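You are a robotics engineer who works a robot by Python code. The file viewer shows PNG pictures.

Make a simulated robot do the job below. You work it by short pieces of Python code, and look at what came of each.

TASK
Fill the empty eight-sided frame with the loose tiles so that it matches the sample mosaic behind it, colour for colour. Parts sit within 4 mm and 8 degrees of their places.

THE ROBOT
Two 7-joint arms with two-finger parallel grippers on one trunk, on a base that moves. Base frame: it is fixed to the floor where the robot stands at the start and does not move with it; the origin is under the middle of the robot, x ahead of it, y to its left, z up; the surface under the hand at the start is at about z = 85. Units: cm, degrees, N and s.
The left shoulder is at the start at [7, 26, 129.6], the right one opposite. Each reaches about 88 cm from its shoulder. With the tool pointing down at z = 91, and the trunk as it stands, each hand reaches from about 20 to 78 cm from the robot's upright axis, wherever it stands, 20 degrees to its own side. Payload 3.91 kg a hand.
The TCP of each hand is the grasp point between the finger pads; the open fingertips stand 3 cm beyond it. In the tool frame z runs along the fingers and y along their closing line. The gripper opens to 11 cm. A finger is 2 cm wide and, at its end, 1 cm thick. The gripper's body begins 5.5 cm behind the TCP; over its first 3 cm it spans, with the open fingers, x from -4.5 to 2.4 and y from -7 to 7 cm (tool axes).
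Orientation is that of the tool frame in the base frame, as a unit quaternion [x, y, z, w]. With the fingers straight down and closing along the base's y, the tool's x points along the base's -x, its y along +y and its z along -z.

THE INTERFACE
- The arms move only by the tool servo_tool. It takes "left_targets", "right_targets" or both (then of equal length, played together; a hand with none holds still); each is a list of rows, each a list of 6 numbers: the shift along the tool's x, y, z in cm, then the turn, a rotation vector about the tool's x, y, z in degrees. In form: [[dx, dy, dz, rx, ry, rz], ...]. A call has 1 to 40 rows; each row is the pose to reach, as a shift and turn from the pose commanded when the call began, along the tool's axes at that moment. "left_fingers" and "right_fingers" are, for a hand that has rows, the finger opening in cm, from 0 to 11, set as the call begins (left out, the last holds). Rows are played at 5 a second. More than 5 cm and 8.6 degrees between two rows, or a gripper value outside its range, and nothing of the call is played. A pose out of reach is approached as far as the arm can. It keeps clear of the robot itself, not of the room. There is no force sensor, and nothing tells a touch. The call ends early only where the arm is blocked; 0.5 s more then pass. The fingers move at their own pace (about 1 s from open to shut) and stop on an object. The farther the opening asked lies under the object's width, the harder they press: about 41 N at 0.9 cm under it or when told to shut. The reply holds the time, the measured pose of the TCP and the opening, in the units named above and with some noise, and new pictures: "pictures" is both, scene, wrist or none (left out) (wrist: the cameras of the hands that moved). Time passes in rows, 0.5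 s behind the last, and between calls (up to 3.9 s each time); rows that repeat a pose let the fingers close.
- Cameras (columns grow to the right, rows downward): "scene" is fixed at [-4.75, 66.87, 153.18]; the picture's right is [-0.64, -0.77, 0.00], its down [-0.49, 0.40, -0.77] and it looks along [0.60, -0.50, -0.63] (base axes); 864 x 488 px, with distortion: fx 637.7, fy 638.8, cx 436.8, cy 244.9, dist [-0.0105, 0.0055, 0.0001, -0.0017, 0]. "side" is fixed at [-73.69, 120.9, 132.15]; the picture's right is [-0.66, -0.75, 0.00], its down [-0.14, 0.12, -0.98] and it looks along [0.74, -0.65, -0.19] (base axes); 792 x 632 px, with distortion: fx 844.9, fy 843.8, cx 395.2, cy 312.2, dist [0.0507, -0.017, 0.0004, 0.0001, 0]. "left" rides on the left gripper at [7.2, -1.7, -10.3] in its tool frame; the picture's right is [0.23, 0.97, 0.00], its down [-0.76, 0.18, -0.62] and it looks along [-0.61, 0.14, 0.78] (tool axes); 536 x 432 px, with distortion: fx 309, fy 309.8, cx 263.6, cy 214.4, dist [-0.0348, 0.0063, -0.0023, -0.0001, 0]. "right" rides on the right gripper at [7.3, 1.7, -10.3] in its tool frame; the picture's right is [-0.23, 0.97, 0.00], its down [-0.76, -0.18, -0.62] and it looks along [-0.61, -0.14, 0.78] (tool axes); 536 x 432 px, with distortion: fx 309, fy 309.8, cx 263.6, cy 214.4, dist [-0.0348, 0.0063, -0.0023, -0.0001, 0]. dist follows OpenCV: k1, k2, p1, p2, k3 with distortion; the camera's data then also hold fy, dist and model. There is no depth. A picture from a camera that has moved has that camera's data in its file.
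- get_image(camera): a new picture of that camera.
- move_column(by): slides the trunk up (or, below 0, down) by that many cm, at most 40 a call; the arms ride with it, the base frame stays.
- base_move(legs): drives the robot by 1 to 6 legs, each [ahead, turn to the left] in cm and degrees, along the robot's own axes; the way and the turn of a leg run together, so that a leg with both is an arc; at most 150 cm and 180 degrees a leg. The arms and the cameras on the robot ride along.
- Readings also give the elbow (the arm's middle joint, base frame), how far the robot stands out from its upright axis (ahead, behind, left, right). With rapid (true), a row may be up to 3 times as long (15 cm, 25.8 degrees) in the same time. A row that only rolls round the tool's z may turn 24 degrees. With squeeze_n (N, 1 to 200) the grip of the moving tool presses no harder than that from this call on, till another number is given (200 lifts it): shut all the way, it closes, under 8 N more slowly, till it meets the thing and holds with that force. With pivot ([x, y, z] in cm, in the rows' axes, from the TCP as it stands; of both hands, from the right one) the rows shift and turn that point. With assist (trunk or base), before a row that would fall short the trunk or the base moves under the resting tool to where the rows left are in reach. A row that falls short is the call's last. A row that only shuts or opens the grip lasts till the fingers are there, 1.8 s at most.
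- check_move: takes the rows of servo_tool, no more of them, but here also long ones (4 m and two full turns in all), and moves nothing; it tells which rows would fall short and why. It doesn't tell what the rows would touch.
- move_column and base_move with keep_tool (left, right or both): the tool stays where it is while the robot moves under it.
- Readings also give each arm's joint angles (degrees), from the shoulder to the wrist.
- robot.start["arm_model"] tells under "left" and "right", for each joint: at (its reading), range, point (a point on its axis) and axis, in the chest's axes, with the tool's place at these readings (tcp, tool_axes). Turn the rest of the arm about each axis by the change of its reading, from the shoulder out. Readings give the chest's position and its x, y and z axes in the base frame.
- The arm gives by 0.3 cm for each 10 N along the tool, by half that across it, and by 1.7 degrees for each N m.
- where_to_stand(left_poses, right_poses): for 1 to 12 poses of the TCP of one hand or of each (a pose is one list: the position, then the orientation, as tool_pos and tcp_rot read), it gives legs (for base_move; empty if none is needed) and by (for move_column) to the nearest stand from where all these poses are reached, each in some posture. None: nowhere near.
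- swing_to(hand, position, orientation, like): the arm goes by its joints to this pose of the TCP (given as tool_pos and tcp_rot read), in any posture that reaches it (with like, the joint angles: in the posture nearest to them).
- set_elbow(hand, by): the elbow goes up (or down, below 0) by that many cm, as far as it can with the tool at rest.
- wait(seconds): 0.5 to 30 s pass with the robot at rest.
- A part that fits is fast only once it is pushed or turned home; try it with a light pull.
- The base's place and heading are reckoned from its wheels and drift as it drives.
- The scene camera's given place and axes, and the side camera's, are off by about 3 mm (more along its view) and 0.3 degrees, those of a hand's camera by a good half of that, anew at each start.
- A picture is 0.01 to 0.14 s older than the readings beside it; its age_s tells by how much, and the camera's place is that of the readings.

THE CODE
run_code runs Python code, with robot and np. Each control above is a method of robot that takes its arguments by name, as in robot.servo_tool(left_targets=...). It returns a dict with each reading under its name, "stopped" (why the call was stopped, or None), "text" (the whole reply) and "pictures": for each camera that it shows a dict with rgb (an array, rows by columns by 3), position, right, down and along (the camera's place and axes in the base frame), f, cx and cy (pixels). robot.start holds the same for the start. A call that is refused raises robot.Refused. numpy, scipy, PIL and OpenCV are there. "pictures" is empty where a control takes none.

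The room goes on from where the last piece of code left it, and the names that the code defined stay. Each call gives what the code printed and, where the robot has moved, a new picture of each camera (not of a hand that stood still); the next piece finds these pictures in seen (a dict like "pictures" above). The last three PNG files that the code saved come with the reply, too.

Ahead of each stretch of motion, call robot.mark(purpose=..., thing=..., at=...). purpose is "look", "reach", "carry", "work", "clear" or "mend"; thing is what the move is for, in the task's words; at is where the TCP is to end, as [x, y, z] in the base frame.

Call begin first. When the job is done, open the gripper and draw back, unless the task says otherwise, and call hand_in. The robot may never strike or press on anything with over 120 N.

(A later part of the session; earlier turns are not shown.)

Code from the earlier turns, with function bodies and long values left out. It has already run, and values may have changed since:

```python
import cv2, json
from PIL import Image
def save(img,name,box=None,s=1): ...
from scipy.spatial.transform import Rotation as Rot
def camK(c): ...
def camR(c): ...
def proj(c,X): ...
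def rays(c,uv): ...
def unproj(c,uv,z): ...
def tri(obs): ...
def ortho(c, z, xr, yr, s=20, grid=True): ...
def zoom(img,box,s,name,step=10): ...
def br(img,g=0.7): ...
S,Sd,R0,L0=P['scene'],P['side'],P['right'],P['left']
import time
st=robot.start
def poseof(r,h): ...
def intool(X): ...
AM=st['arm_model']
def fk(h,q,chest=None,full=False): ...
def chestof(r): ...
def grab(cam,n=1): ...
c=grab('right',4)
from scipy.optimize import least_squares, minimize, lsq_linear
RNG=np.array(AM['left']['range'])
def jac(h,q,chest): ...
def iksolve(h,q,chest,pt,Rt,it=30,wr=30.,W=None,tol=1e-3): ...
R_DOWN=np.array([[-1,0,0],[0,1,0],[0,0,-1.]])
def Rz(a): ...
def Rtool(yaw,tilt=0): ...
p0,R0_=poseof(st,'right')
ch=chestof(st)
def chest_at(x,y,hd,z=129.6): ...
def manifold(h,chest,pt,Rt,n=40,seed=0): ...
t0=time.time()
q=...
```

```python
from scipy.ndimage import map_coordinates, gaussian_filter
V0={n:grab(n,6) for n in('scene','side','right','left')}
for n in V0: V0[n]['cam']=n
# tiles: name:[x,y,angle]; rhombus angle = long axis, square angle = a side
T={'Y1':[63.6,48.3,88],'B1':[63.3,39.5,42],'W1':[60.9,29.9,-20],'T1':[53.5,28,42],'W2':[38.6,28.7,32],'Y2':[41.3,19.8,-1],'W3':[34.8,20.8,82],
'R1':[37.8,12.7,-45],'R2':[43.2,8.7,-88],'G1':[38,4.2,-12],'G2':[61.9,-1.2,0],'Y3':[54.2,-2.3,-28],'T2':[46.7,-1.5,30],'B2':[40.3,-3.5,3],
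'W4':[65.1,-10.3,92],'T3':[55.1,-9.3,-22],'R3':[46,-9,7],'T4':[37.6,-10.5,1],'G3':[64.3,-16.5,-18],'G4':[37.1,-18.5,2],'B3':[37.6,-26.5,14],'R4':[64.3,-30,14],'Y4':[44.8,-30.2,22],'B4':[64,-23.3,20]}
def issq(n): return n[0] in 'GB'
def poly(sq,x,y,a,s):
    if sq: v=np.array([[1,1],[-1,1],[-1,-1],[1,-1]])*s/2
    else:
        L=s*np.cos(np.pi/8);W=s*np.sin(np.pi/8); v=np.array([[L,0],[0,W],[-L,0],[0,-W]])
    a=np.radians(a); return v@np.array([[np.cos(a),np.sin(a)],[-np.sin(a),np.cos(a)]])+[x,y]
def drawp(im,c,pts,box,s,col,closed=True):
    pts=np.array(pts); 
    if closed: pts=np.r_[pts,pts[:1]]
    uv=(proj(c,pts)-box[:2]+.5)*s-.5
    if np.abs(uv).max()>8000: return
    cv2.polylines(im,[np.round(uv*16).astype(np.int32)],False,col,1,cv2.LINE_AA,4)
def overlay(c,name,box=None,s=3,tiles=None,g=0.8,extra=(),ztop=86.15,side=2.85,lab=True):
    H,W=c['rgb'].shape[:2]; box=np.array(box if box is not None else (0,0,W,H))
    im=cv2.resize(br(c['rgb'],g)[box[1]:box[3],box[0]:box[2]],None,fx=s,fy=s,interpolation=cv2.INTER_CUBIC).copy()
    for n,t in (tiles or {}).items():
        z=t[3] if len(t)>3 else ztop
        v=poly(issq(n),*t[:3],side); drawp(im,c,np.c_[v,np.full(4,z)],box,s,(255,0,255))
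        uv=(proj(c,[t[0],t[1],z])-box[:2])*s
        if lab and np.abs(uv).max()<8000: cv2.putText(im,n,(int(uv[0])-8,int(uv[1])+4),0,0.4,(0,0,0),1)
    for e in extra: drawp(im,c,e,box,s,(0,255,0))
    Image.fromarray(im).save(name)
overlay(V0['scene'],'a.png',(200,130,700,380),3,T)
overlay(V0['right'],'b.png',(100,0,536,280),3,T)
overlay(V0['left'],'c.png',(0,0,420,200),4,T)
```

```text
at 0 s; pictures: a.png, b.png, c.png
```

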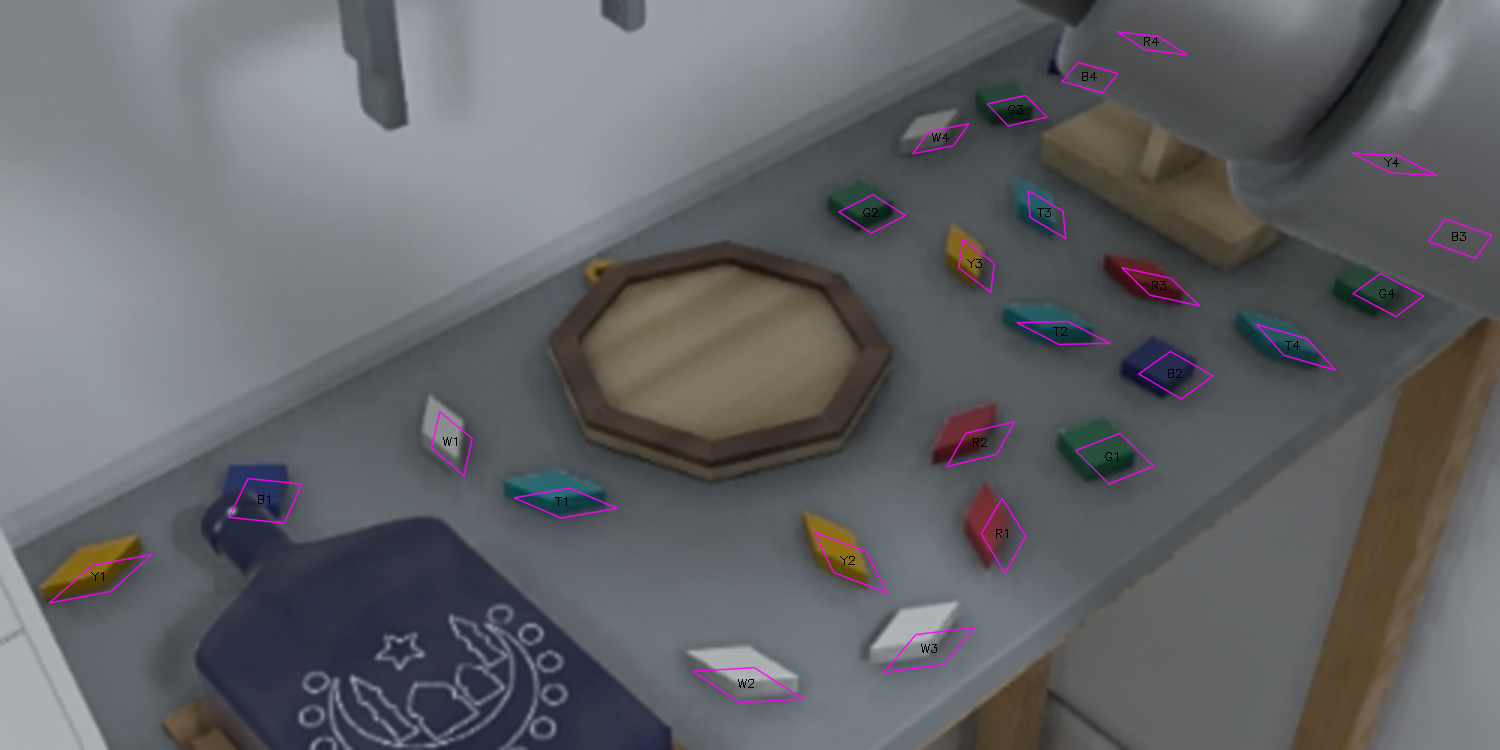

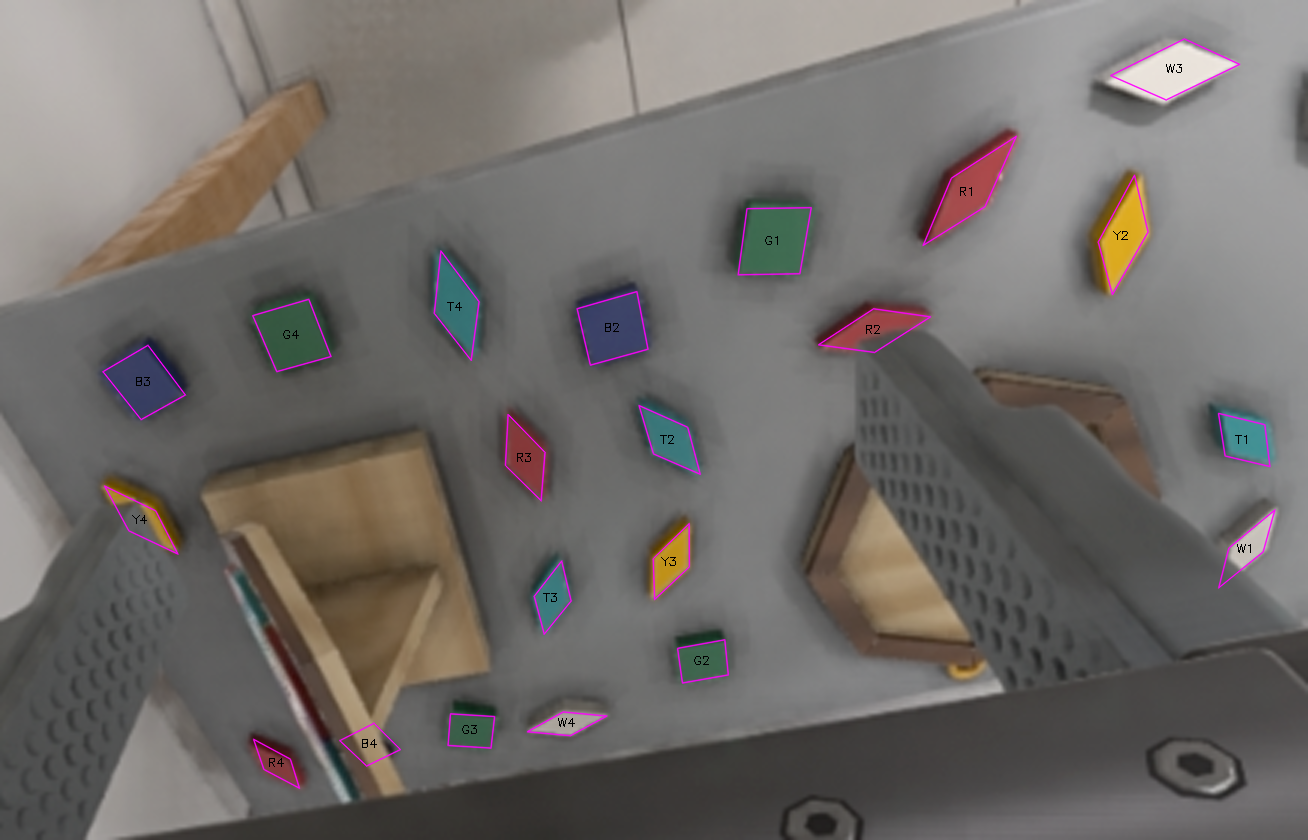

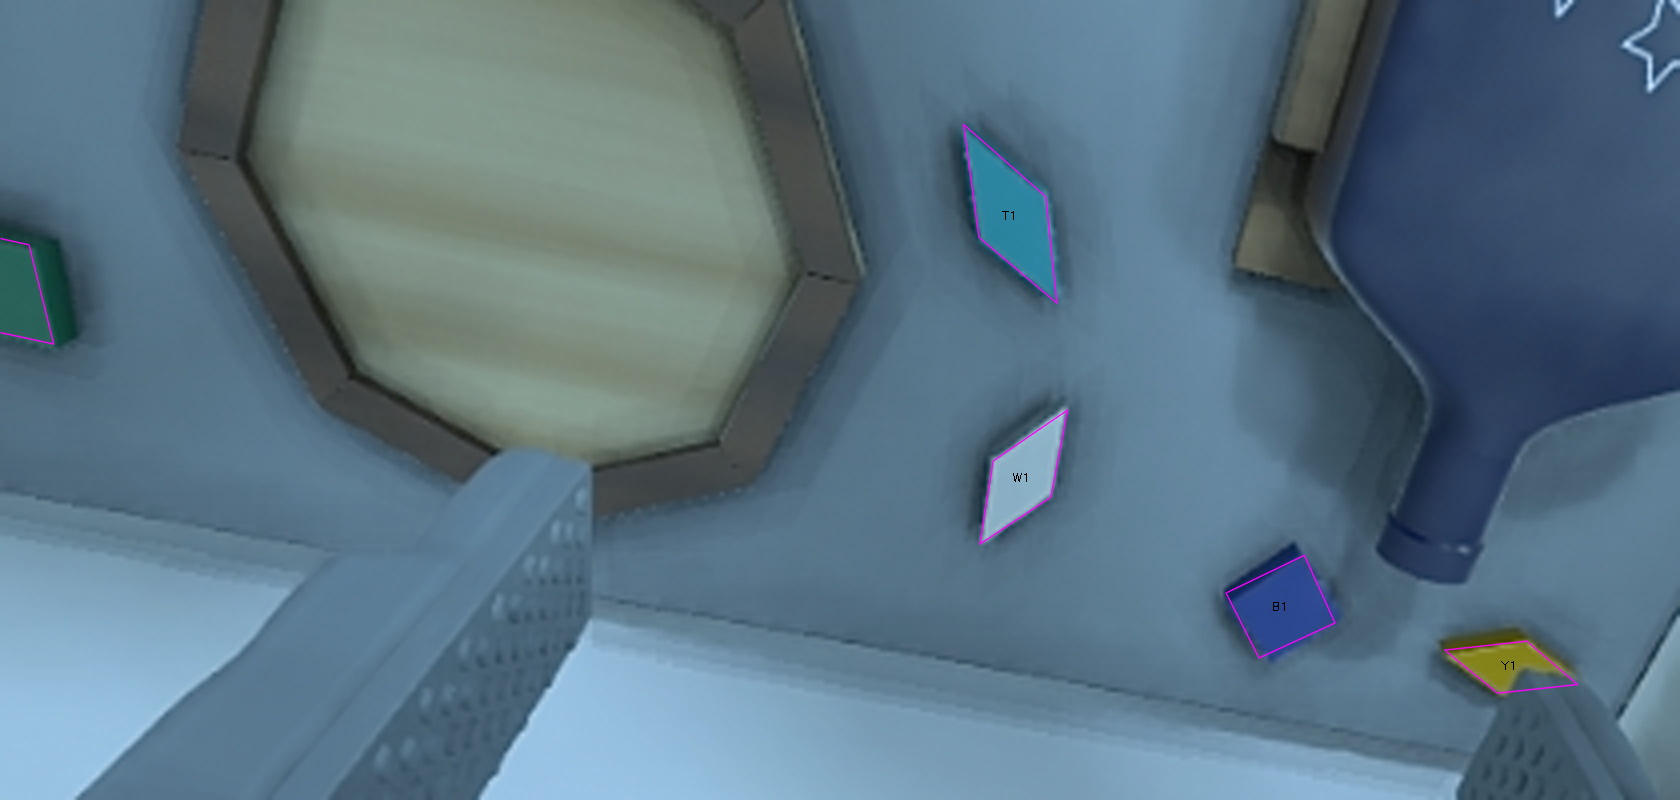

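```python
src=r'''
import numpy as np, cv2
from scipy.ndimage import map_coordinates, gaussian_filter, gaussian_filter1d
from scipy.spatial.transform import Rotation as Rot
from scipy.optimize import least_squares
UN_SQ=np.array([[1,1],[-1,1],[-1,-1],[1,-1]])/2.
UN_RH=np.array([[np.cos(np.pi/8),0],[0,np.sin(np.pi/8)],[-np.cos(np.pi/8),0],[0,-np.sin(np.pi/8)]])
UN_OC=np.array([[np.cos(k*np.pi/4),np.sin(k*np.pi/4)] for k in range(8)])
def corrected(c,d):
    """d: shift (cm) and turn (deg) in the camera's own axes"""
    R=camR(c); o=dict(c); o['position']=c['position']+d[:3]@R
    R2=Rot.from_rotvec(np.radians(d[3:])).as_matrix().T@R
    o['right'],o['down'],o['along']=R2; return o
def rot2(a):
    a=np.radians(a); return np.array([[np.cos(a),np.sin(a)],[-np.sin(a),np.cos(a)]])
def edge_pts(c,A,B,w,nseg=2,t0=0.14,mask=None,minlen=5,thr=3.0,sig=None):
    """finds the edge near the projected segment A-B; returns (t,uv,normal,strength)"""
    if 'f32' not in c: c['f32']=c['rgb'].astype(np.float32)
    img=c['f32']; H,W=img.shape[:2]; out=[]
    ab=proj(c,np.array([A,B])); L=np.linalg.norm(ab[1]-ab[0])
    if ab.min()<-500 or L<minlen: return out
    if L<12: nseg=1
    bs=np.linspace(t0,1-t0,nseg+1)
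    off=np.arange(-w-1.5,w+1.51,0.25)
    for k in range(nseg):
        n=max(3,int(L*(bs[k+1]-bs[k])))
        ts=np.linspace(bs[k],bs[k+1],n); uv=proj(c,A+ts[:,None]*(B-A))
        d=uv[-1]-uv[0]; d/=np.linalg.norm(d); nn=np.array([d[1],-d[0]])
        g=uv[:,None,:]+off[None,:,None]*nn
        if g[...,0].min()<1 or g[...,1].min()<1 or g[...,0].max()>W-2 or g[...,1].max()>H-2: continue
        if mask is not None and mask[np.round(g[...,1]).astype(int),np.round(g[...,0]).astype(int)].mean()>0.02: continue
        pr=cv2.remap(img,g[...,0].astype(np.float32),g[...,1].astype(np.float32),cv2.INTER_CUBIC).mean(0)
        gr=gaussian_filter1d(pr,2.0,axis=0,order=1,mode='nearest')*4
        m=np.linalg.norm(gr,axis=1)
        ok=np.abs(off)<=w
        pk=[i for i in range(1,len(m)-1) if ok[i] and m[i]>=m[i-1] and m[i]>m[i+1] and m[i]>thr]
        if not pk: continue
        s_=sig or w*0.8
        i=max(pk,key=lambda i:m[i]*np.exp(-0.5*(off[i]/s_)**2))
        dd=0.5*(m[i-1]-m[i+1])/(m[i-1]-2*m[i]+m[i+1])
        tm=(bs[k]+bs[k+1])/2
        out.append((tm,proj(c,A+tm*(B-A))+(off[i]+dd*0.25)*nn,nn,m[i]))
    return out
'''
exec(src)
class World:
    def __init__(s):
        s.p={}; s.prior={}; s.views=[]; s.meas={}
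    def set(s,k,v,sd=None):
        s.p[k]=np.array(v,float).reshape(-1)
        if sd is not None: s.prior[k]=(s.p[k].copy(),np.broadcast_to(np.array(sd,float),s.p[k].shape).copy())
    def cam(s,v,p=None):
        p=p or s.p
        d=p['m_'+v['cam']].copy()
        if 'id' in v and 'v_%d'%v['id'] in p: d=d+p['v_%d'%v['id']]
        o=corrected(v,d)
        if v.get('shift'):
            sh=p[v['shift']]; Rr=Rz(sh[2]); c0=np.array([45,10,0.])
            o['position']=Rr@(o['position']-c0)+c0+[sh[0],sh[1],sh[3]]
            for k in('right','down','along'): o[k]=Rr@o[k]
        return o
    def pts(s,obj,kind,loc,p=None):
        p=p or s.p
        x,y,a=p[obj]
        if obj.startswith('F'):
            r,z={'it':(p['fr'][0],p['fz'][0]),'ib':(p['fr'][0],p['fz'][1]),'ot':(p['fr'][1],p['fz'][0]),'ob':(p['fr'][1],p['zt'][0])}[kind]
        else:
            r=p['s'][0 if issq(obj) else 1]
            z=(p['fz'][1] if obj.endswith('f') else p['zt'][0])+(p['h'][0] if kind=='t' else 0)
        xy=np.asarray(loc)*r@rot2(a)+[x,y]
        return np.c_[xy,np.full(len(xy),z)]
    def add(s,v,objs,mask=None,sd=(0.03,0.06),shift=None):
        v['id']=len(s.views); v['objs']=list(objs); v['mask']=mask; v['shift']=shift; s.views.append(v)
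        if v['cam'] in('left','right'): s.set('v_%d'%v['id'],np.zeros(6),[sd[0]]*3+[sd[1]]*3)
        return v
    def measure(s,v,w,objs=None):
        if 'f32' not in v: v['f32']=v['rgb'].astype(np.float32)
        c=s.cam(v); res=[]
        for o in (objs or v['objs']):
            if o.startswith('F'):
                U=UN_OC; kinds=[]
                Pi={k:s.pts(o,k,U) for k in('it','ib','ot','ob')}
                for i in range(8):
                    j=(i+1)%8; e=Pi['it'][j]-Pi['it'][i]; nrm=np.array([e[1],-e[0],0]);nrm/=np.linalg.norm(nrm)
                    def wid(a,b):
                        ua=proj(c,np.array([Pi[a][i],Pi[a][j],(Pi[b][i]+Pi[b][j])/2])); d=ua[1]-ua[0]; d=d/(np.linalg.norm(d)+1e-9); q=ua[2]-ua[0]; return abs(d[0]*q[1]-d[1]*q[0])
                    if nrm@(c['position']-Pi['it'][i])>0: kinds.append((i,'it',w))
                    elif wid('it','ib')>3: kinds+= [(i,'it',min(w,wid('it','ib')*.45)),(i,'ib',min(w,wid('it','ib')*.45))]
                    if nrm@(c['position']-Pi['ot'][i])<0: kinds.append((i,'ot',w))
                    elif wid('ot','ob')>6: kinds+=[(i,'ob',min(w,wid('ot','ob')*.25))]
                for i,k,ww in kinds:
                    j=(i+1)%8
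                    for t,uv,nn,m in edge_pts(c,Pi[k][i],Pi[k][j],ww,3,0.08,v['mask']):
                        res.append((o,k,U[i]+t*(U[j]-U[i]),uv,nn,m))
            else:
                U=UN_SQ if issq(o) else UN_RH
                Pt=s.pts(o,'t',U);Pb=s.pts(o,'b',U)
                for i in range(4):
                    j=(i+1)%4; e=Pt[j]-Pt[i]; nrm=np.array([e[1],-e[0],0])
                    if nrm@(c['position']-Pt[i])<=0: ks=[('t',w)]
                    else:
                        ua=proj(c,np.array([Pt[i],Pt[j],(Pb[i]+Pb[j])/2])); d=ua[1]-ua[0]; d=d/(np.linalg.norm(d)+1e-9); q=ua[2]-ua[0]; wd=abs(d[0]*q[1]-d[1]*q[0])
                        ks=[('t',min(w,wd*.45)),('b',min(w,wd*.45))] if wd>3.2 else ([('b',w)] if (wd<1.2 or w>2) else [])
                    for k,ww in ks:
                        Pp=Pt if k=='t' else Pb
                        for t,uv,nn,m in edge_pts(c,Pp[i],Pp[j],ww,2,0.14,v['mask']):
                            res.append((o,k,U[i]+t*(U[j]-U[i]),uv,nn,m))
        G={}
        for o,k,loc,uv,nn,m in res: G.setdefault((o,k),[]).append(np.r_[loc,uv,nn,m])
        s.meas[v['id']]={k:np.array(a) for k,a in G.items()}
        return len(res)
    def vres(s,v,p,cache=None):
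        G=s.meas.get(v['id'])
        if not G: return np.zeros(0)
        X=np.concatenate([s.pts(o,k,a[:,:2],p) for (o,k),a in G.items()]); A=np.concatenate(list(G.values()))
        return ((proj(s.cam(v,p),X)-A[:,2:4])*A[:,4:6]).sum(1)
    def deps(s,v):
        G=s.meas.get(v['id']) or {}
        return set(['m_'+v['cam'],'v_%d'%v['id'],'s','h','zt','fr','fz',v.get('shift')]+[o for o,k in G])
    def solve(s,keys,views=None,it=4,spx=0.35):
        views=views if views is not None else s.views
        keys=[k for k in keys if k in s.p]; idx={};n=0
        for k in keys: idx[k]=n; n+=len(s.p[k])
        for _ in range(it):
            H=np.eye(n)*1e-4; g=np.zeros(n)
            for v in views:
                r=s.vres(v,s.p)
                if not len(r): continue
                ks=[k for k in keys if k in s.deps(v)]; cols=[];J=[]
                for k in ks:
                    for i in range(len(s.p[k])):
                        old=s.p[k][i]; s.p[k][i]=old+1e-3; J.append((s.vres(v,s.p)-r)/1e-3); s.p[k][i]=old; cols.append(idx[k]+i)
                if not cols: continue
                J=np.array(J).T; sc=max(spx,1.48*np.median(np.abs(r)))
                w=1/(1+(r/(2*sc))**2)/sc**2*v.get('wt',1)
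                H[np.ix_(cols,cols)]+=J.T@(J*w[:,None]); g[cols]+=J.T@(w*r)
            for k in keys:
                if k in s.prior:
                    mu,sd=s.prior[k]; ii=np.arange(len(mu))+idx[k]; H[ii,ii]+=1/sd**2; g[ii]+=(s.p[k]-mu)/sd**2
            d=-np.linalg.solve(H,g)
            for k in keys: s.p[k]=s.p[k]+d[idx[k]:idx[k]+len(s.p[k])]
        C=np.sqrt(np.diag(np.linalg.inv(H))); s.sd={k:C[idx[k]:idx[k]+len(s.p[k])] for k in keys}
    def show(s,v,name,box=None,sc=3,objs=None,g=0.8,dots=True,extra=()):
        c=s.cam(v); H,W=c['rgb'].shape[:2]; box=np.array(box if box is not None else (0,0,W,H))
        im=cv2.resize(br(c['rgb'],g)[box[1]:box[3],box[0]:box[2]],None,fx=sc,fy=sc,interpolation=cv2.INTER_CUBIC).copy()
        for o in (objs if objs is not None else v['objs']):
            if o.startswith('F'):
                for k in('it','ot'): drawp(im,c,s.pts(o,k,UN_OC),box,sc,(255,0,255))
            else: drawp(im,c,s.pts(o,'t',UN_SQ if issq(o) else UN_RH),box,sc,(255,0,255))
        if dots:
            for a in s.meas.get(v.get('id'),{}).values():
                for u in a[:,2:4]: cv2.circle(im,tuple(np.round(((u-box[:2]+.5)*sc-.5)*16).astype(int)),24,(0,255,0),-1,cv2.LINE_AA,4)
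        for e in extra: drawp(im,c,e,box,sc,(0,255,255))
        if name: Image.fromarray(im).save(name)
        return im
Wd=World()
for n,t in T.items(): Wd.set(n,t,[1,1,15])
Wd.set('F',[56.4,14.5,2.5],[1,1,5]); Wd.set('fr',[7.6,9.2],0.5); Wd.set('fz',[86.4,85.8],0.5); Wd.set('zt',[85.0],0.3); Wd.set('h',[1.15],0.3); Wd.set('s',[2.85,2.85],0.2)
for n in('left','right'): Wd.set('m_'+n,np.zeros(6),[0.17]*3+[0.17]*3)
for n in('scene','side'): Wd.set('m_'+n,np.zeros(6),[0.3,0.3,0.5]+[0.35]*3)
Wd.p['m_scene'][3:5]=[-0.45,0.45]
print(proj(Wd.cam(V0['scene']),[40.3,-3.5,86.15])-proj(V0['scene'],[40.3,-3.5,86.15]))
def polymask(c,polys):
    m=np.zeros(c['rgb'].shape[:2],np.uint8)
    for p in polys: cv2.fillPoly(m,[np.array(p,np.int32)],1)
    return m>0
mR=polymask(V0['right'],[[(0,432),(0,300),(40,280),(90,205),(135,165),(150,165),(161,195),(128,282),(440,232),(384,150),(384,115),(408,107),(430,128),(460,138),(536,205),(536,432)]])
mL=polymask(V0['left'],[[(0,432),(0,200),(20,200),(80,135),(125,110),(150,112),(150,155),(105,228),(395,275),(362,195),(380,166),(395,168),(450,230),(500,290),(536,300),(536,432)]])
mS=polymask(V0['scene'],[[(265,300),(280,292),(295,303),(300,315),(265,330)],[(550,0),(552,155),(610,180),(612,200),(720,248),(864,248),(864,0)]])
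Wd.add(V0['right'],[n for n in T if n not in('Y1','B1','W2','B4')]+['F'],mR)
Wd.add(V0['left'],['T1','W1','B1','Y1','G2','F'],mL)
Wd.add(V0['scene'],[n for n in T if n not in('R4','B4','Y4','B3')]+['F'],mS)
Wd.show(V0['scene'],'a.png',(200,130,700,380),3)
```

```text
[-5.29 -5.02]
at 0 s; pictures: a.png
```

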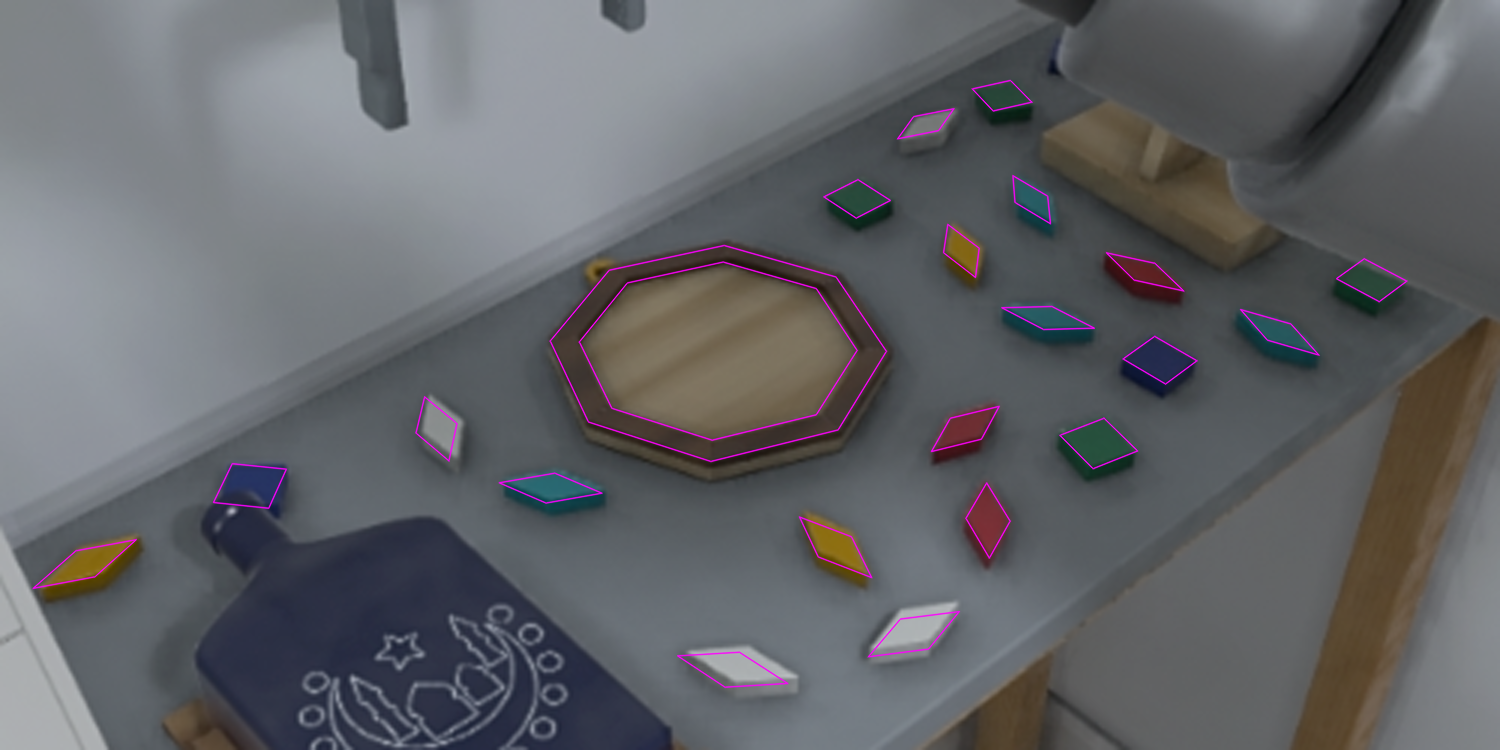

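```python
t0=time.time()
for w in (3,3,2.5,2,1.5):
    ns=[Wd.measure(v,w) for v in Wd.views]
    Wd.solve(list(Wd.p),it=2)
    print(ns,[round(1.48*np.median(np.abs(Wd.vres(v,Wd.p))),2) for v in Wd.views])
for k in Wd.p: print(k,Wd.p[k],Wd.sd[k])
print(time.time()-t0)
Wd.show(V0['scene'],'a.png',(200,130,700,380),3)
Wd.show(V0['right'],'b.png',(100,0,536,280),3)
Wd.show(V0['left'],'c.png',(0,0,420,200),4)
```

```text
[177, 49, 232] [np.float64(0.35), np.float64(0.43), np.float64(0.34)]
[178, 51, 223] [np.float64(0.28), np.float64(0.26), np.float64(0.26)]
[177, 53, 222] [np.float64(0.25), np.float64(0.16), np.float64(0.25)]
[155, 49, 212] [np.float64(0.19), np.float64(0.17), np.float64(0.18)]
[154, 48, 211] [np.float64(0.18), np.float64(0.16), np.float64(0.18)]
Y1 [63.46 48.32 92.5 ] [0.17 0.18 0.94]
B1 [63.25 39.58 50.88] [0.16 0.16 1.71]
W1 [ 60.77  29.8  -18.16] [0.15 0.13 0.76]
T1 [53.47 27.93 43.33] [0.13 0.13 0.58]
W2 [38.81 28.78 33.04] [0.13 0.13 1.34]
Y2 [41.5  19.72 -5.11] [0.12 0.11 0.65]
W3 [35.08 20.53 84.19] [0.11 0.11 0.58]
R1 [ 37.89  12.68 -43.63] [0.11 0.11 0.61]
R2 [ 43.32   8.59 -84.82] [0.12 0.12 0.92]
G1 [ 38.08   4.26 -14.96] [0.12 0.11 1.84]
G2 [61.87 -1.27 -1.33] [0.15 0.13 1.69]
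Y3 [ 54.2   -2.37 -29.16] [0.14 0.13 0.91]
T2 [46.72 -1.56 29.9 ] [0.13 0.12 0.92]
B2 [40.37 -3.46  4.67] [0.12 0.12 1.69]
W4 [ 64.99 -10.33  91.6 ] [0.17 0.16 1.26]
T3 [ 55.01  -9.42 -21.95] [0.15 0.14 1.08]
R3 [46.08 -8.94  8.89] [0.14 0.13 0.95]
T4 [ 37.67 -10.48   6.63] [0.13 0.13 0.86]
G3 [ 64.22 -16.39 -23.41] [0.17 0.16 3.48]
G4 [ 37.1  -18.47   3.03] [0.13 0.15 2.54]
B3 [ 37.65 -26.48  17.39] [0.14 0.18 2.13]
R4 [ 64.36 -30.03  23.  ] [0.21 0.22 2.18]
Y4 [ 44.8  -30.14  22.36] [ 1.    0.41 13.81]
B4 [ 64.  -23.3  20. ] [ 1.    1.   14.83]
F [56.43 14.43  2.56] [0.14 0.12 0.33]
fr [7.74 9.54] [0.03 0.04]
fz [86.44 85.8 ] [0.16 0.5 ]
zt [85.08] [0.16]
h [1.16] [0.01]
s [2.85 2.89] [0.02 0.02]
m_left [ 0.05  0.04 -0.16  0.07 -0.08 -0.18] [0.12 0.13 0.11 0.14 0.12 0.12]
m_right [-0.   -0.05  0.22 -0.06 -0.03  0.16] [0.13 0.13 0.12 0.11 0.11 0.1 ]
m_scene [ 0.05  0.01 -0.4  -0.45  0.35 -0.18] [0.2  0.17 0.28 0.07 0.11 0.08]
m_side [0. 0. 0. 0. 0. 0.] [0.3  0.3  0.5  0.35 0.35 0.35]
v_0 [-0.   -0.    0.01 -0.01 -0.    0.02] [0.03 0.03 0.03 0.06 0.06 0.06]
v_1 [ 0.    0.   -0.    0.01 -0.01 -0.02] [0.03 0.03 0.03 0.06 0.06 0.06]
5.161082744598389
at 0 s; pictures: a.png, b.png, c.png
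```

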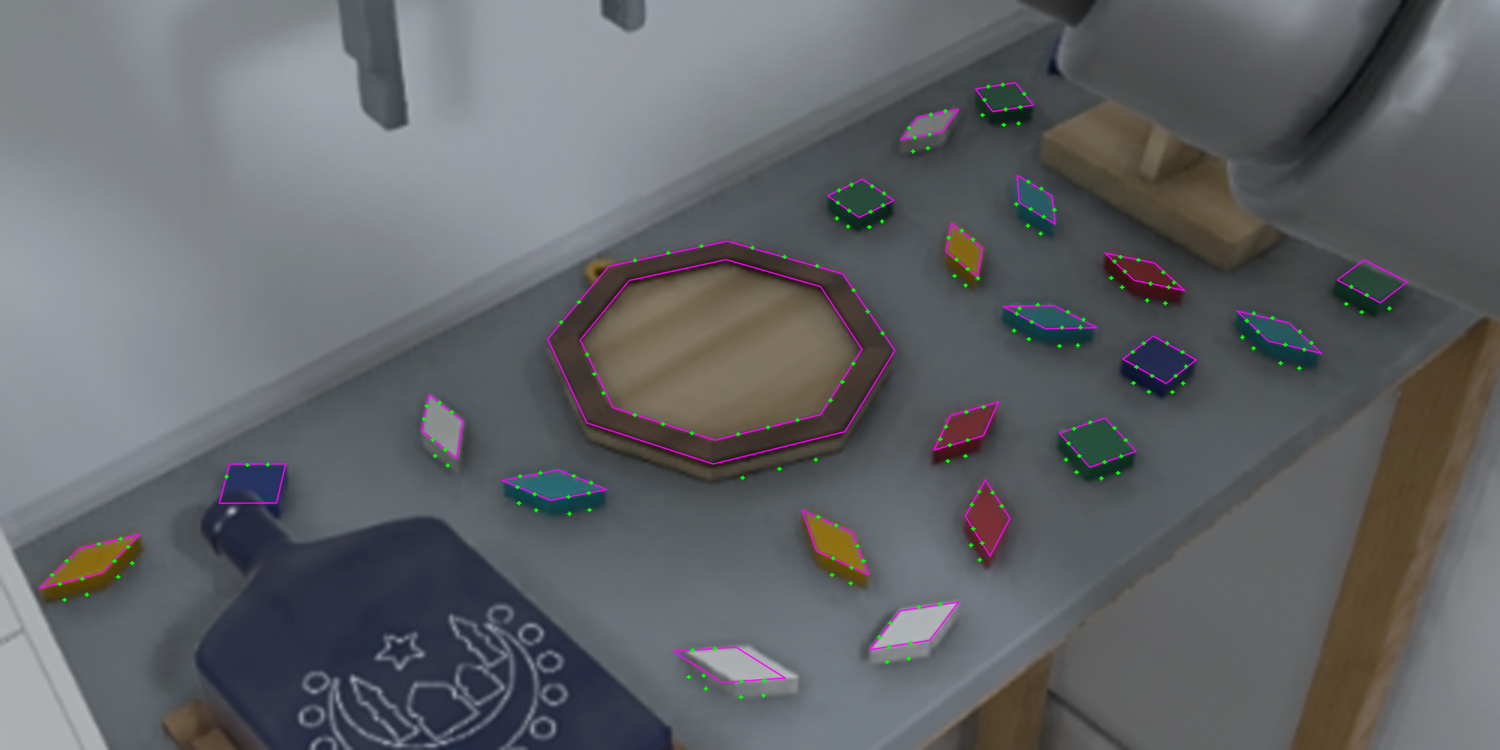

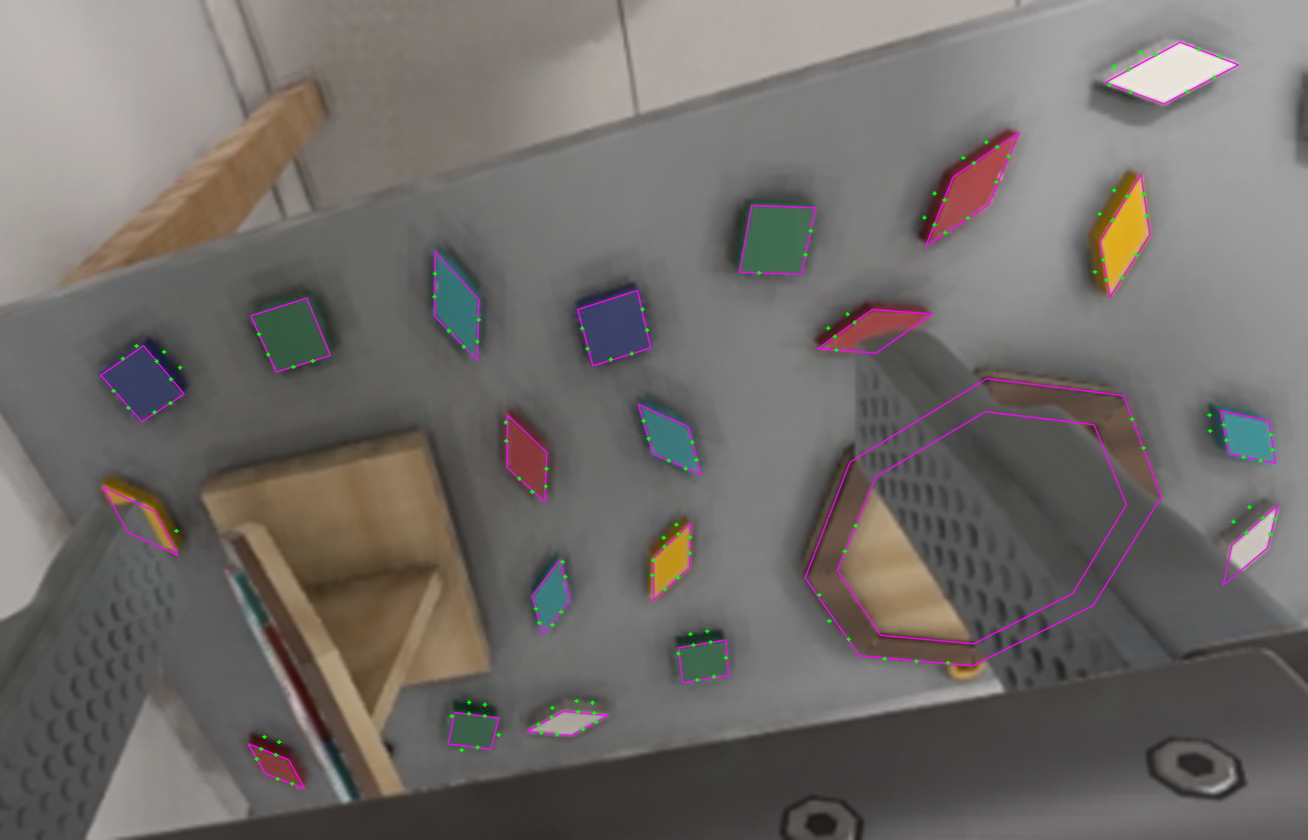

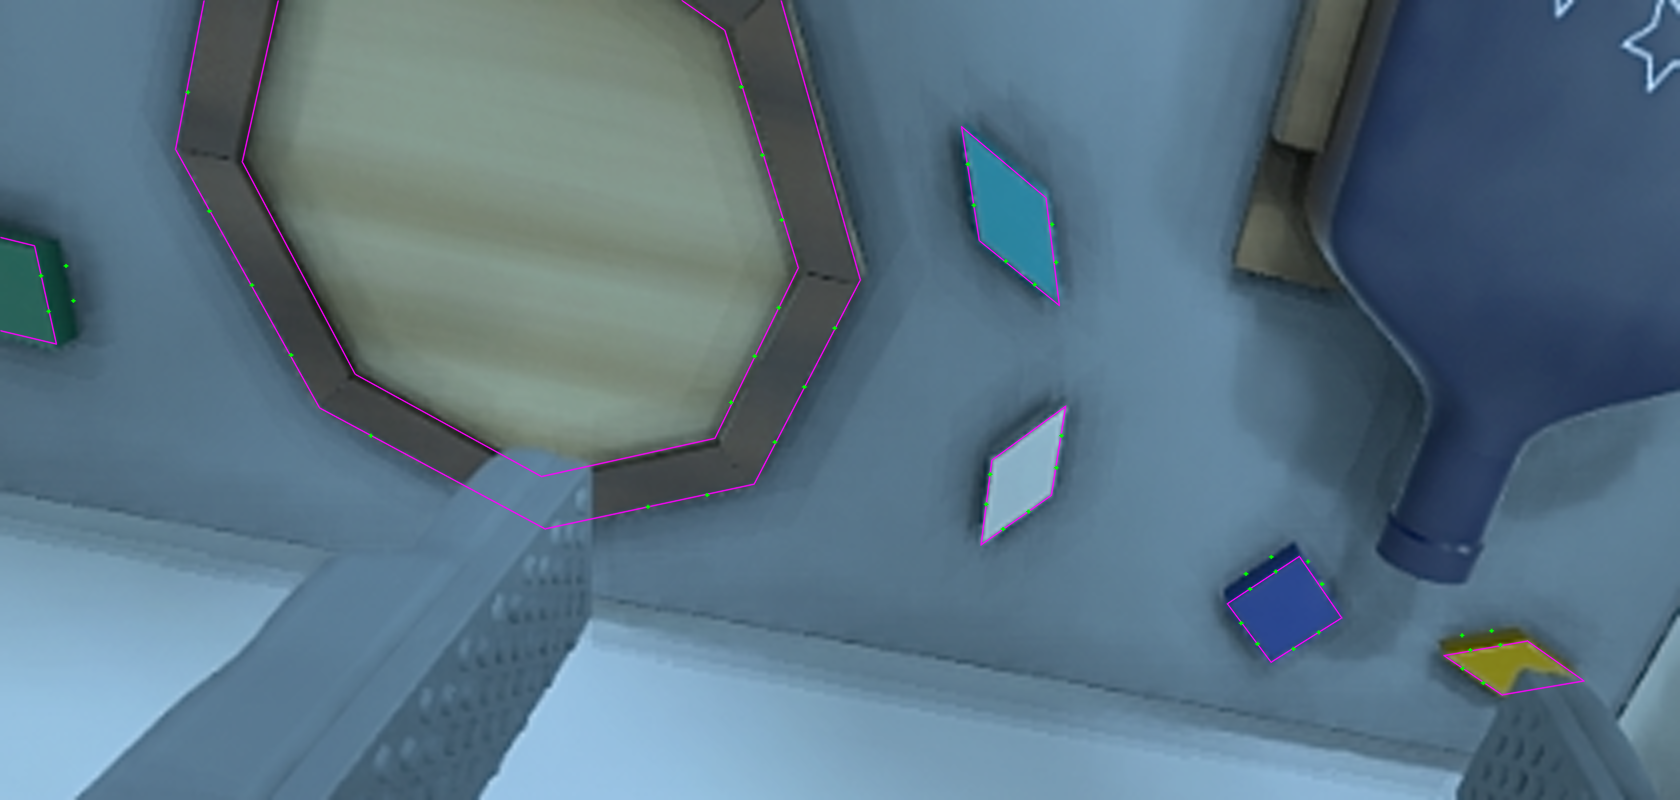

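```python
Sc,Rc,Lc=Wd.cam(V0['scene']),Wd.cam(V0['right']),Wd.cam(V0['left'])
print('floor',unproj(Sc,[[424,459.5],[519,385],[388,487],[570,406.5],[632,454],[671,487]],0))
print('floor R',unproj(Rc,[[180,0],[204,68]],0))
print('table back edge L',unproj(Lc,[[0,123],[150,150],[360,187]],85.08))
print('table end R',unproj(Rc,[[84,110],[123,174],[153,222],[183,270]],85.08))
print('table front R',unproj(Rc,[[200,71],[300,44]],85.08))
# baseboard top line: both cameras must agree
for z in (8,9,10,11): print(z,unproj(Sc,[[550,361],[616,412],[699,475]],z)[:,:2].ravel(),unproj(Rc,[[167,3],[194,71]],z)[:,:2].ravel())
# side camera correction from a few points
pts=[((246.5,83),(523.5,379),86.24),((269.5,137),(488.5,372),86.24),((241,148),(503,363),87.1),((262,222),(454,352),87.1),((84,110),(601,366),85.08)]
X=np.array([unproj(Rc,a,z)[0] for a,b,z in pts]); U=np.array([b for a,b,z in pts])
f=lambda d: np.r_[(proj(corrected(Sd,d),X)-U).ravel(),d/np.array([.3,.3,.5,.3,.3,.3])]
d=least_squares(f,np.zeros(6)).x; print(d,f(d)); Sdc=corrected(Sd,d); Wd.p['m_side']=d
for uv in [(480,200),(481,330),(484,20)]:
    dd=rays(Sdc,uv)[0]; print([(Sdc['position']+dd*(y-Sdc['position'][1])/dd[1]) for y in(-36,-37,-38)])
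for z in(8,9,10): print(z,unproj(Sdc,[[425,631],[462,611],[486,612.5],[522,630.5]],z)[:,:2].ravel())
print(X)
for uv,x in [((484,275),51.7),((484,281),51.7),((532,320),42.2),((466,290),58.4),((512,291),45),((531,342),45)]:
    dd=rays(Sdc,uv)[0]; print(uv,Sdc['position']+dd*(x-Sdc['position'][0])/dd[0])
print('sign',tri([(Sc,(142,183)),(Sdc,(163,271))]),tri([(Sc,(244,400)),(Sdc,(211,425))]))
print('neck',tri([(Sc,(277,303)),(Lc,(357,138))]))
```

```text
floor [[ 69.31   8.01   0.  ]
 [ 70.44 -29.39   0.  ]
 [ 69.1   20.16   0.  ]
 [ 55.55 -35.25   0.  ]
 [ 34.46 -36.41   0.  ]
 [ 21.98 -36.32   0.  ]]
floor R [[ 24.9  -35.58   0.  ]
 [ 47.94 -35.07   0.  ]]
table back edge L [[69.59 -3.85 85.08]
 [69.02 16.34 85.08]
 [67.92 47.83 85.08]]
table end R [[ 33.27 -34.88  85.08]
 [ 44.51 -34.74  85.08]
 [ 55.36 -34.52  85.08]
 [ 69.34 -34.29  85.08]]
table front R [[ 32.33 -16.36  85.08]
 [ 32.25  -2.64  85.08]]
8 [ 66.81 -37.64  43.14 -38.22  17.94 -39.12] [ 24.57 -38.22  46.55 -37.21]
9 [ 66.32 -36.92  42.81 -37.49  17.78 -38.39] [ 24.56 -37.95  46.36 -36.95]
10 [ 65.82 -36.2   42.48 -36.77  17.62 -37.66] [ 24.56 -37.68  46.18 -36.69]
11 [ 65.33 -35.48  42.14 -36.05  17.47 -36.93] [ 24.55 -37.41  45.99 -36.43]
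[ 0.05 -0.02  0.03  0.03  0.15  0.  ] [ 0.08 -0.57  0.69 -0.3  -0.74  1.03  0.19 -0.27 -0.1   0.08  0.17 -0.06  0.06  0.11  0.49  0.  ]
[array([ 71.78, -36.  , 120.24]), array([ 72.7 , -37.  , 120.17]), array([ 73.63, -38.  , 120.09])]
[array([ 70.54, -36.  ,  87.2 ]), array([ 71.46, -37.  ,  86.91]), array([ 72.38, -38.  ,  86.62])]
[array([ 71.72, -36.  , 162.93]), array([ 72.65, -37.  , 163.13]), array([ 73.58, -38.  , 163.33])]
8 [ 73.91 -20.13  74.31 -34.48  69.47 -38.87  57.32 -39.51]
9 [ 72.72 -18.99  73.12 -33.23  68.32 -37.59  56.26 -38.22]
10 [ 71.53 -17.86  71.93 -31.98  67.16 -36.3   55.2  -36.93]
[[ 35.02 -10.51  86.24]
 [ 43.33  -9.21  86.24]
 [ 43.67 -13.71  87.1 ]
 [ 58.51 -14.05  87.1 ]
 [ 33.27 -34.88  85.08]]
(484, 275) [ 51.7  -16.13 105.4 ]
(484, 281) [ 51.7  -16.17 104.05]
(532, 320) [ 42.2  -21.45  95.99]
(466, 290) [ 58.4  -17.5  101.07]
(512, 291) [ 45.   -17.83 102.46]
(531, 342) [ 45.   -24.78  90.09]
sign (array([ 64.06,  53.56, 111.41]), [array([0., 0.]), array([-0., -0.])]) (array([48.27, 53.84, 87.04]), [array([-1.9, -0.2]), array([1.4, 0.3])])
neck (array([59.24, 42.59, 88.62]), [array([-0.2, -0.1]), array([-0.1, -0.2])])
at 0 s; pictures: none, as the robot has not moved
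```

```python
q0=np.array(st['right_joint angles'])
qq=q0.copy(); qq[6]+=180
q1,e,er,pts=iksolve('right',qq,ch,np.array([34,2,119.6]),Rtool(-180))
print(q1,e,er,pts[3])
for t in np.linspace(0,1,6):
    p,R,pts,_=fk('right',q0+(q1-q0)*t,ch,True); print(p,pts[3],R[:,2])
# feasible J7 table from the planned stand
def grasp_yaws(n,a):
    return [a,a+90] if issq(n) else [a-22.5,a+22.5]
def j7range(pt,chest):
    o=[]
    az=np.degrees(np.arctan2(*(np.array(pt)-chest[0]-chest[1]@[7,-26,0])[[1,0]]))
    for q3,q5 in((-70,-80),(-100,-70),(-135,-40)):
        q,e,er,pts=iksolve('right',[80,30-az*.7,q3,80,q5,-10,0],chest,np.array(pt,float),Rtool(az+125),it=80)
        j7=q[6]+az+125
        o.append((round(e,1),q[:6].round(0).astype(int).tolist(),'yawmin %d'%(j7-168),pts[3].round(0).tolist()))
    return o
chS=chest_at(8,34,0)
for n in('F','R4','Y4','B3','G4','W4','G2','Y1','B1','W1','W2','W3','T4'):
    print(n)
    for o in j7range([*Wd.p[n][:2],88.7],chS): print('    ',o)
```

```text
[118.49  -2.12 -84.33 117.85 -79.57  26.98  33.92] 0.00023636519632255377 0.0007347621706358529 [ 39.95 -21.52 147.85]
[ 30.82  -7.2  119.54] [ 39.8  -29.83 148.26] [ 0. -0. -1.]
[ 31.46  -5.29 119.69] [ 39.96 -28.17 148.25] [-0.  0. -1.]
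[ 32.1   -3.41 119.76] [ 40.05 -26.5  148.2 ] [-0.  0. -1.]
[ 32.74  -1.57 119.77] [ 40.08 -24.83 148.12] [-0.  0. -1.]
[ 33.37   0.24 119.71] [ 40.05 -23.17 148.  ] [-0.  0. -1.]
[ 34.    2.  119.6] [ 39.95 -21.52 147.85] [-0.  0. -1.]
F
     (np.float64(0.0), [72, 28, -91, 97, -83, -17], 'yawmin -9', [48.0, -7.0, 119.0])
     (np.float64(0.0), [76, 28, -98, 98, -77, -14], 'yawmin -7', [49.0, -7.0, 121.0])
     (np.float64(0.0), [91, 23, -124, 101, -57, -6], 'yawmin -1', [51.0, -4.0, 128.0])
R4
     (np.float64(0.0), [77, 36, -137, 16, -55, 46], 'yawmin -78', [45.0, -13.0, 120.0])
     (np.float64(0.0), [77, 36, -137, 17, -55, 46], 'yawmin -77', [45.0, -13.0, 120.0])
     (np.float64(0.0), [80, 39, -138, 24, -52, 43], 'yawmin -73', [45.0, -14.0, 122.0])
Y4
     (np.float64(0.0), [55, 80, -78, 83, -67, -3], 'yawmin -75', [23.0, -29.0, 125.0])
     (np.float64(0.0), [71, 80, -98, 84, -63, -1], 'yawmin -73', [24.0, -29.0, 126.0])
     (np.float64(0.0), [92, 78, -126, 85, -56, 3], 'yawmin -70', [25.0, -29.0, 128.0])
B3
     (np.float64(0.0), [51, 89, -83, 103, -59, -7], 'yawmin -66', [18.0, -30.0, 128.0])
     (np.float64(0.0), [69, 89, -101, 103, -59, -7], 'yawmin -66', [18.0, -30.0, 128.0])
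     (np.float64(0.0), [94, 89, -126, 103, -58, -7], 'yawmin -66', [18.0, -30.0, 128.0])
G4
     (np.float64(0.0), [50, 86, -81, 117, -63, -16], 'yawmin -51', [20.0, -30.0, 126.0])
     (np.float64(0.0), [68, 86, -101, 117, -61, -16], 'yawmin -51', [20.0, -30.0, 127.0])
     (np.float64(0.0), [93, 85, -128, 117, -58, -15], 'yawmin -50', [21.0, -30.0, 128.0])
W4
     (np.float64(0.0), [70, 44, -80, 62, -80, -11], 'yawmin -61', [43.0, -16.0, 120.0])
     (np.float64(0.0), [78, 44, -98, 66, -71, -1], 'yawmin -55', [44.0, -16.0, 123.0])
     (np.float64(0.0), [90, 41, -126, 71, -56, 11], 'yawmin -44', [45.0, -15.0, 128.0])
G2
     (np.float64(0.0), [69, 42, -82, 81, -81, -14], 'yawmin -40', [43.0, -15.0, 119.0])
     (np.float64(0.0), [77, 42, -97, 83, -73, -8], 'yawmin -37', [44.0, -15.0, 122.0])
     (np.float64(0.0), [91, 38, -125, 87, -56, 2], 'yawmin -28', [46.0, -13.0, 128.0])
Y1
     (np.float64(4.4), [60, -22, -40, 27, -77, -64], 'yawmin -50', [46.0, 24.0, 115.0])
     (np.float64(4.6), [64, -22, -49, 24, -78, -54], 'yawmin -46', [47.0, 24.0, 116.0])
     (np.float64(4.4), [64, -22, -52, 25, -79, -51], 'yawmin -44', [47.0, 24.0, 116.0])
B1
     (np.float64(0.0), [75, -16, -93, 38, -79, -10], 'yawmin -23', [49.0, 22.0, 120.0])
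     (np.float64(0.0), [79, -17, -106, 43, -74, 2], 'yawmin -16', [50.0, 22.0, 122.0])
     (np.float64(0.0), [86, -18, -127, 52, -59, 18], 'yawmin -1', [50.0, 22.0, 126.0])
W1
     (np.float64(0.0), [74, 3, -92, 71, -82, -14], 'yawmin -11', [51.0, 9.0, 119.0])
     (np.float64(0.0), [78, 3, -101, 73, -76, -8], 'yawmin -7', [52.0, 9.0, 121.0])
     (np.float64(0.0), [89, -1, -122, 78, -58, 5], 'yawmin 2', [53.0, 11.0, 127.0])
W2
     (np.float64(0.0), [75, 2, -107, 121, -83, -22], 'yawmin 41', [51.0, 9.0, 119.0])
     (np.float64(0.0), [75, 2, -107, 121, -83, -22], 'yawmin 41', [51.0, 9.0, 119.0])
     (np.float64(0.0), [89, -5, -125, 122, -60, -19], 'yawmin 44', [52.0, 14.0, 127.0])
W3
     (np.float64(0.0), [75, 11, -114, 137, -83, -29], 'yawmin 49', [51.0, 4.0, 118.0])
     (np.float64(0.0), [75, 11, -114, 137, -83, -29], 'yawmin 49', [51.0, 4.0, 118.0])
     (np.float64(0.0), [83, 6, -125, 136, -69, -30], 'yawmin 48', [52.0, 6.0, 123.0])
T4
     (np.float64(0.0), [52, 77, -81, 127, -71, -23], 'yawmin -33', [24.0, -28.0, 123.0])
     (np.float64(0.0), [68, 77, -100, 127, -66, -23], 'yawmin -32', [25.0, -28.0, 125.0])
     (np.float64(0.0), [91, 74, -130, 127, -57, -22], 'yawmin -32', [28.0, -28.0, 128.0])
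at 0 s; pictures: none, as the robot has not moved
```

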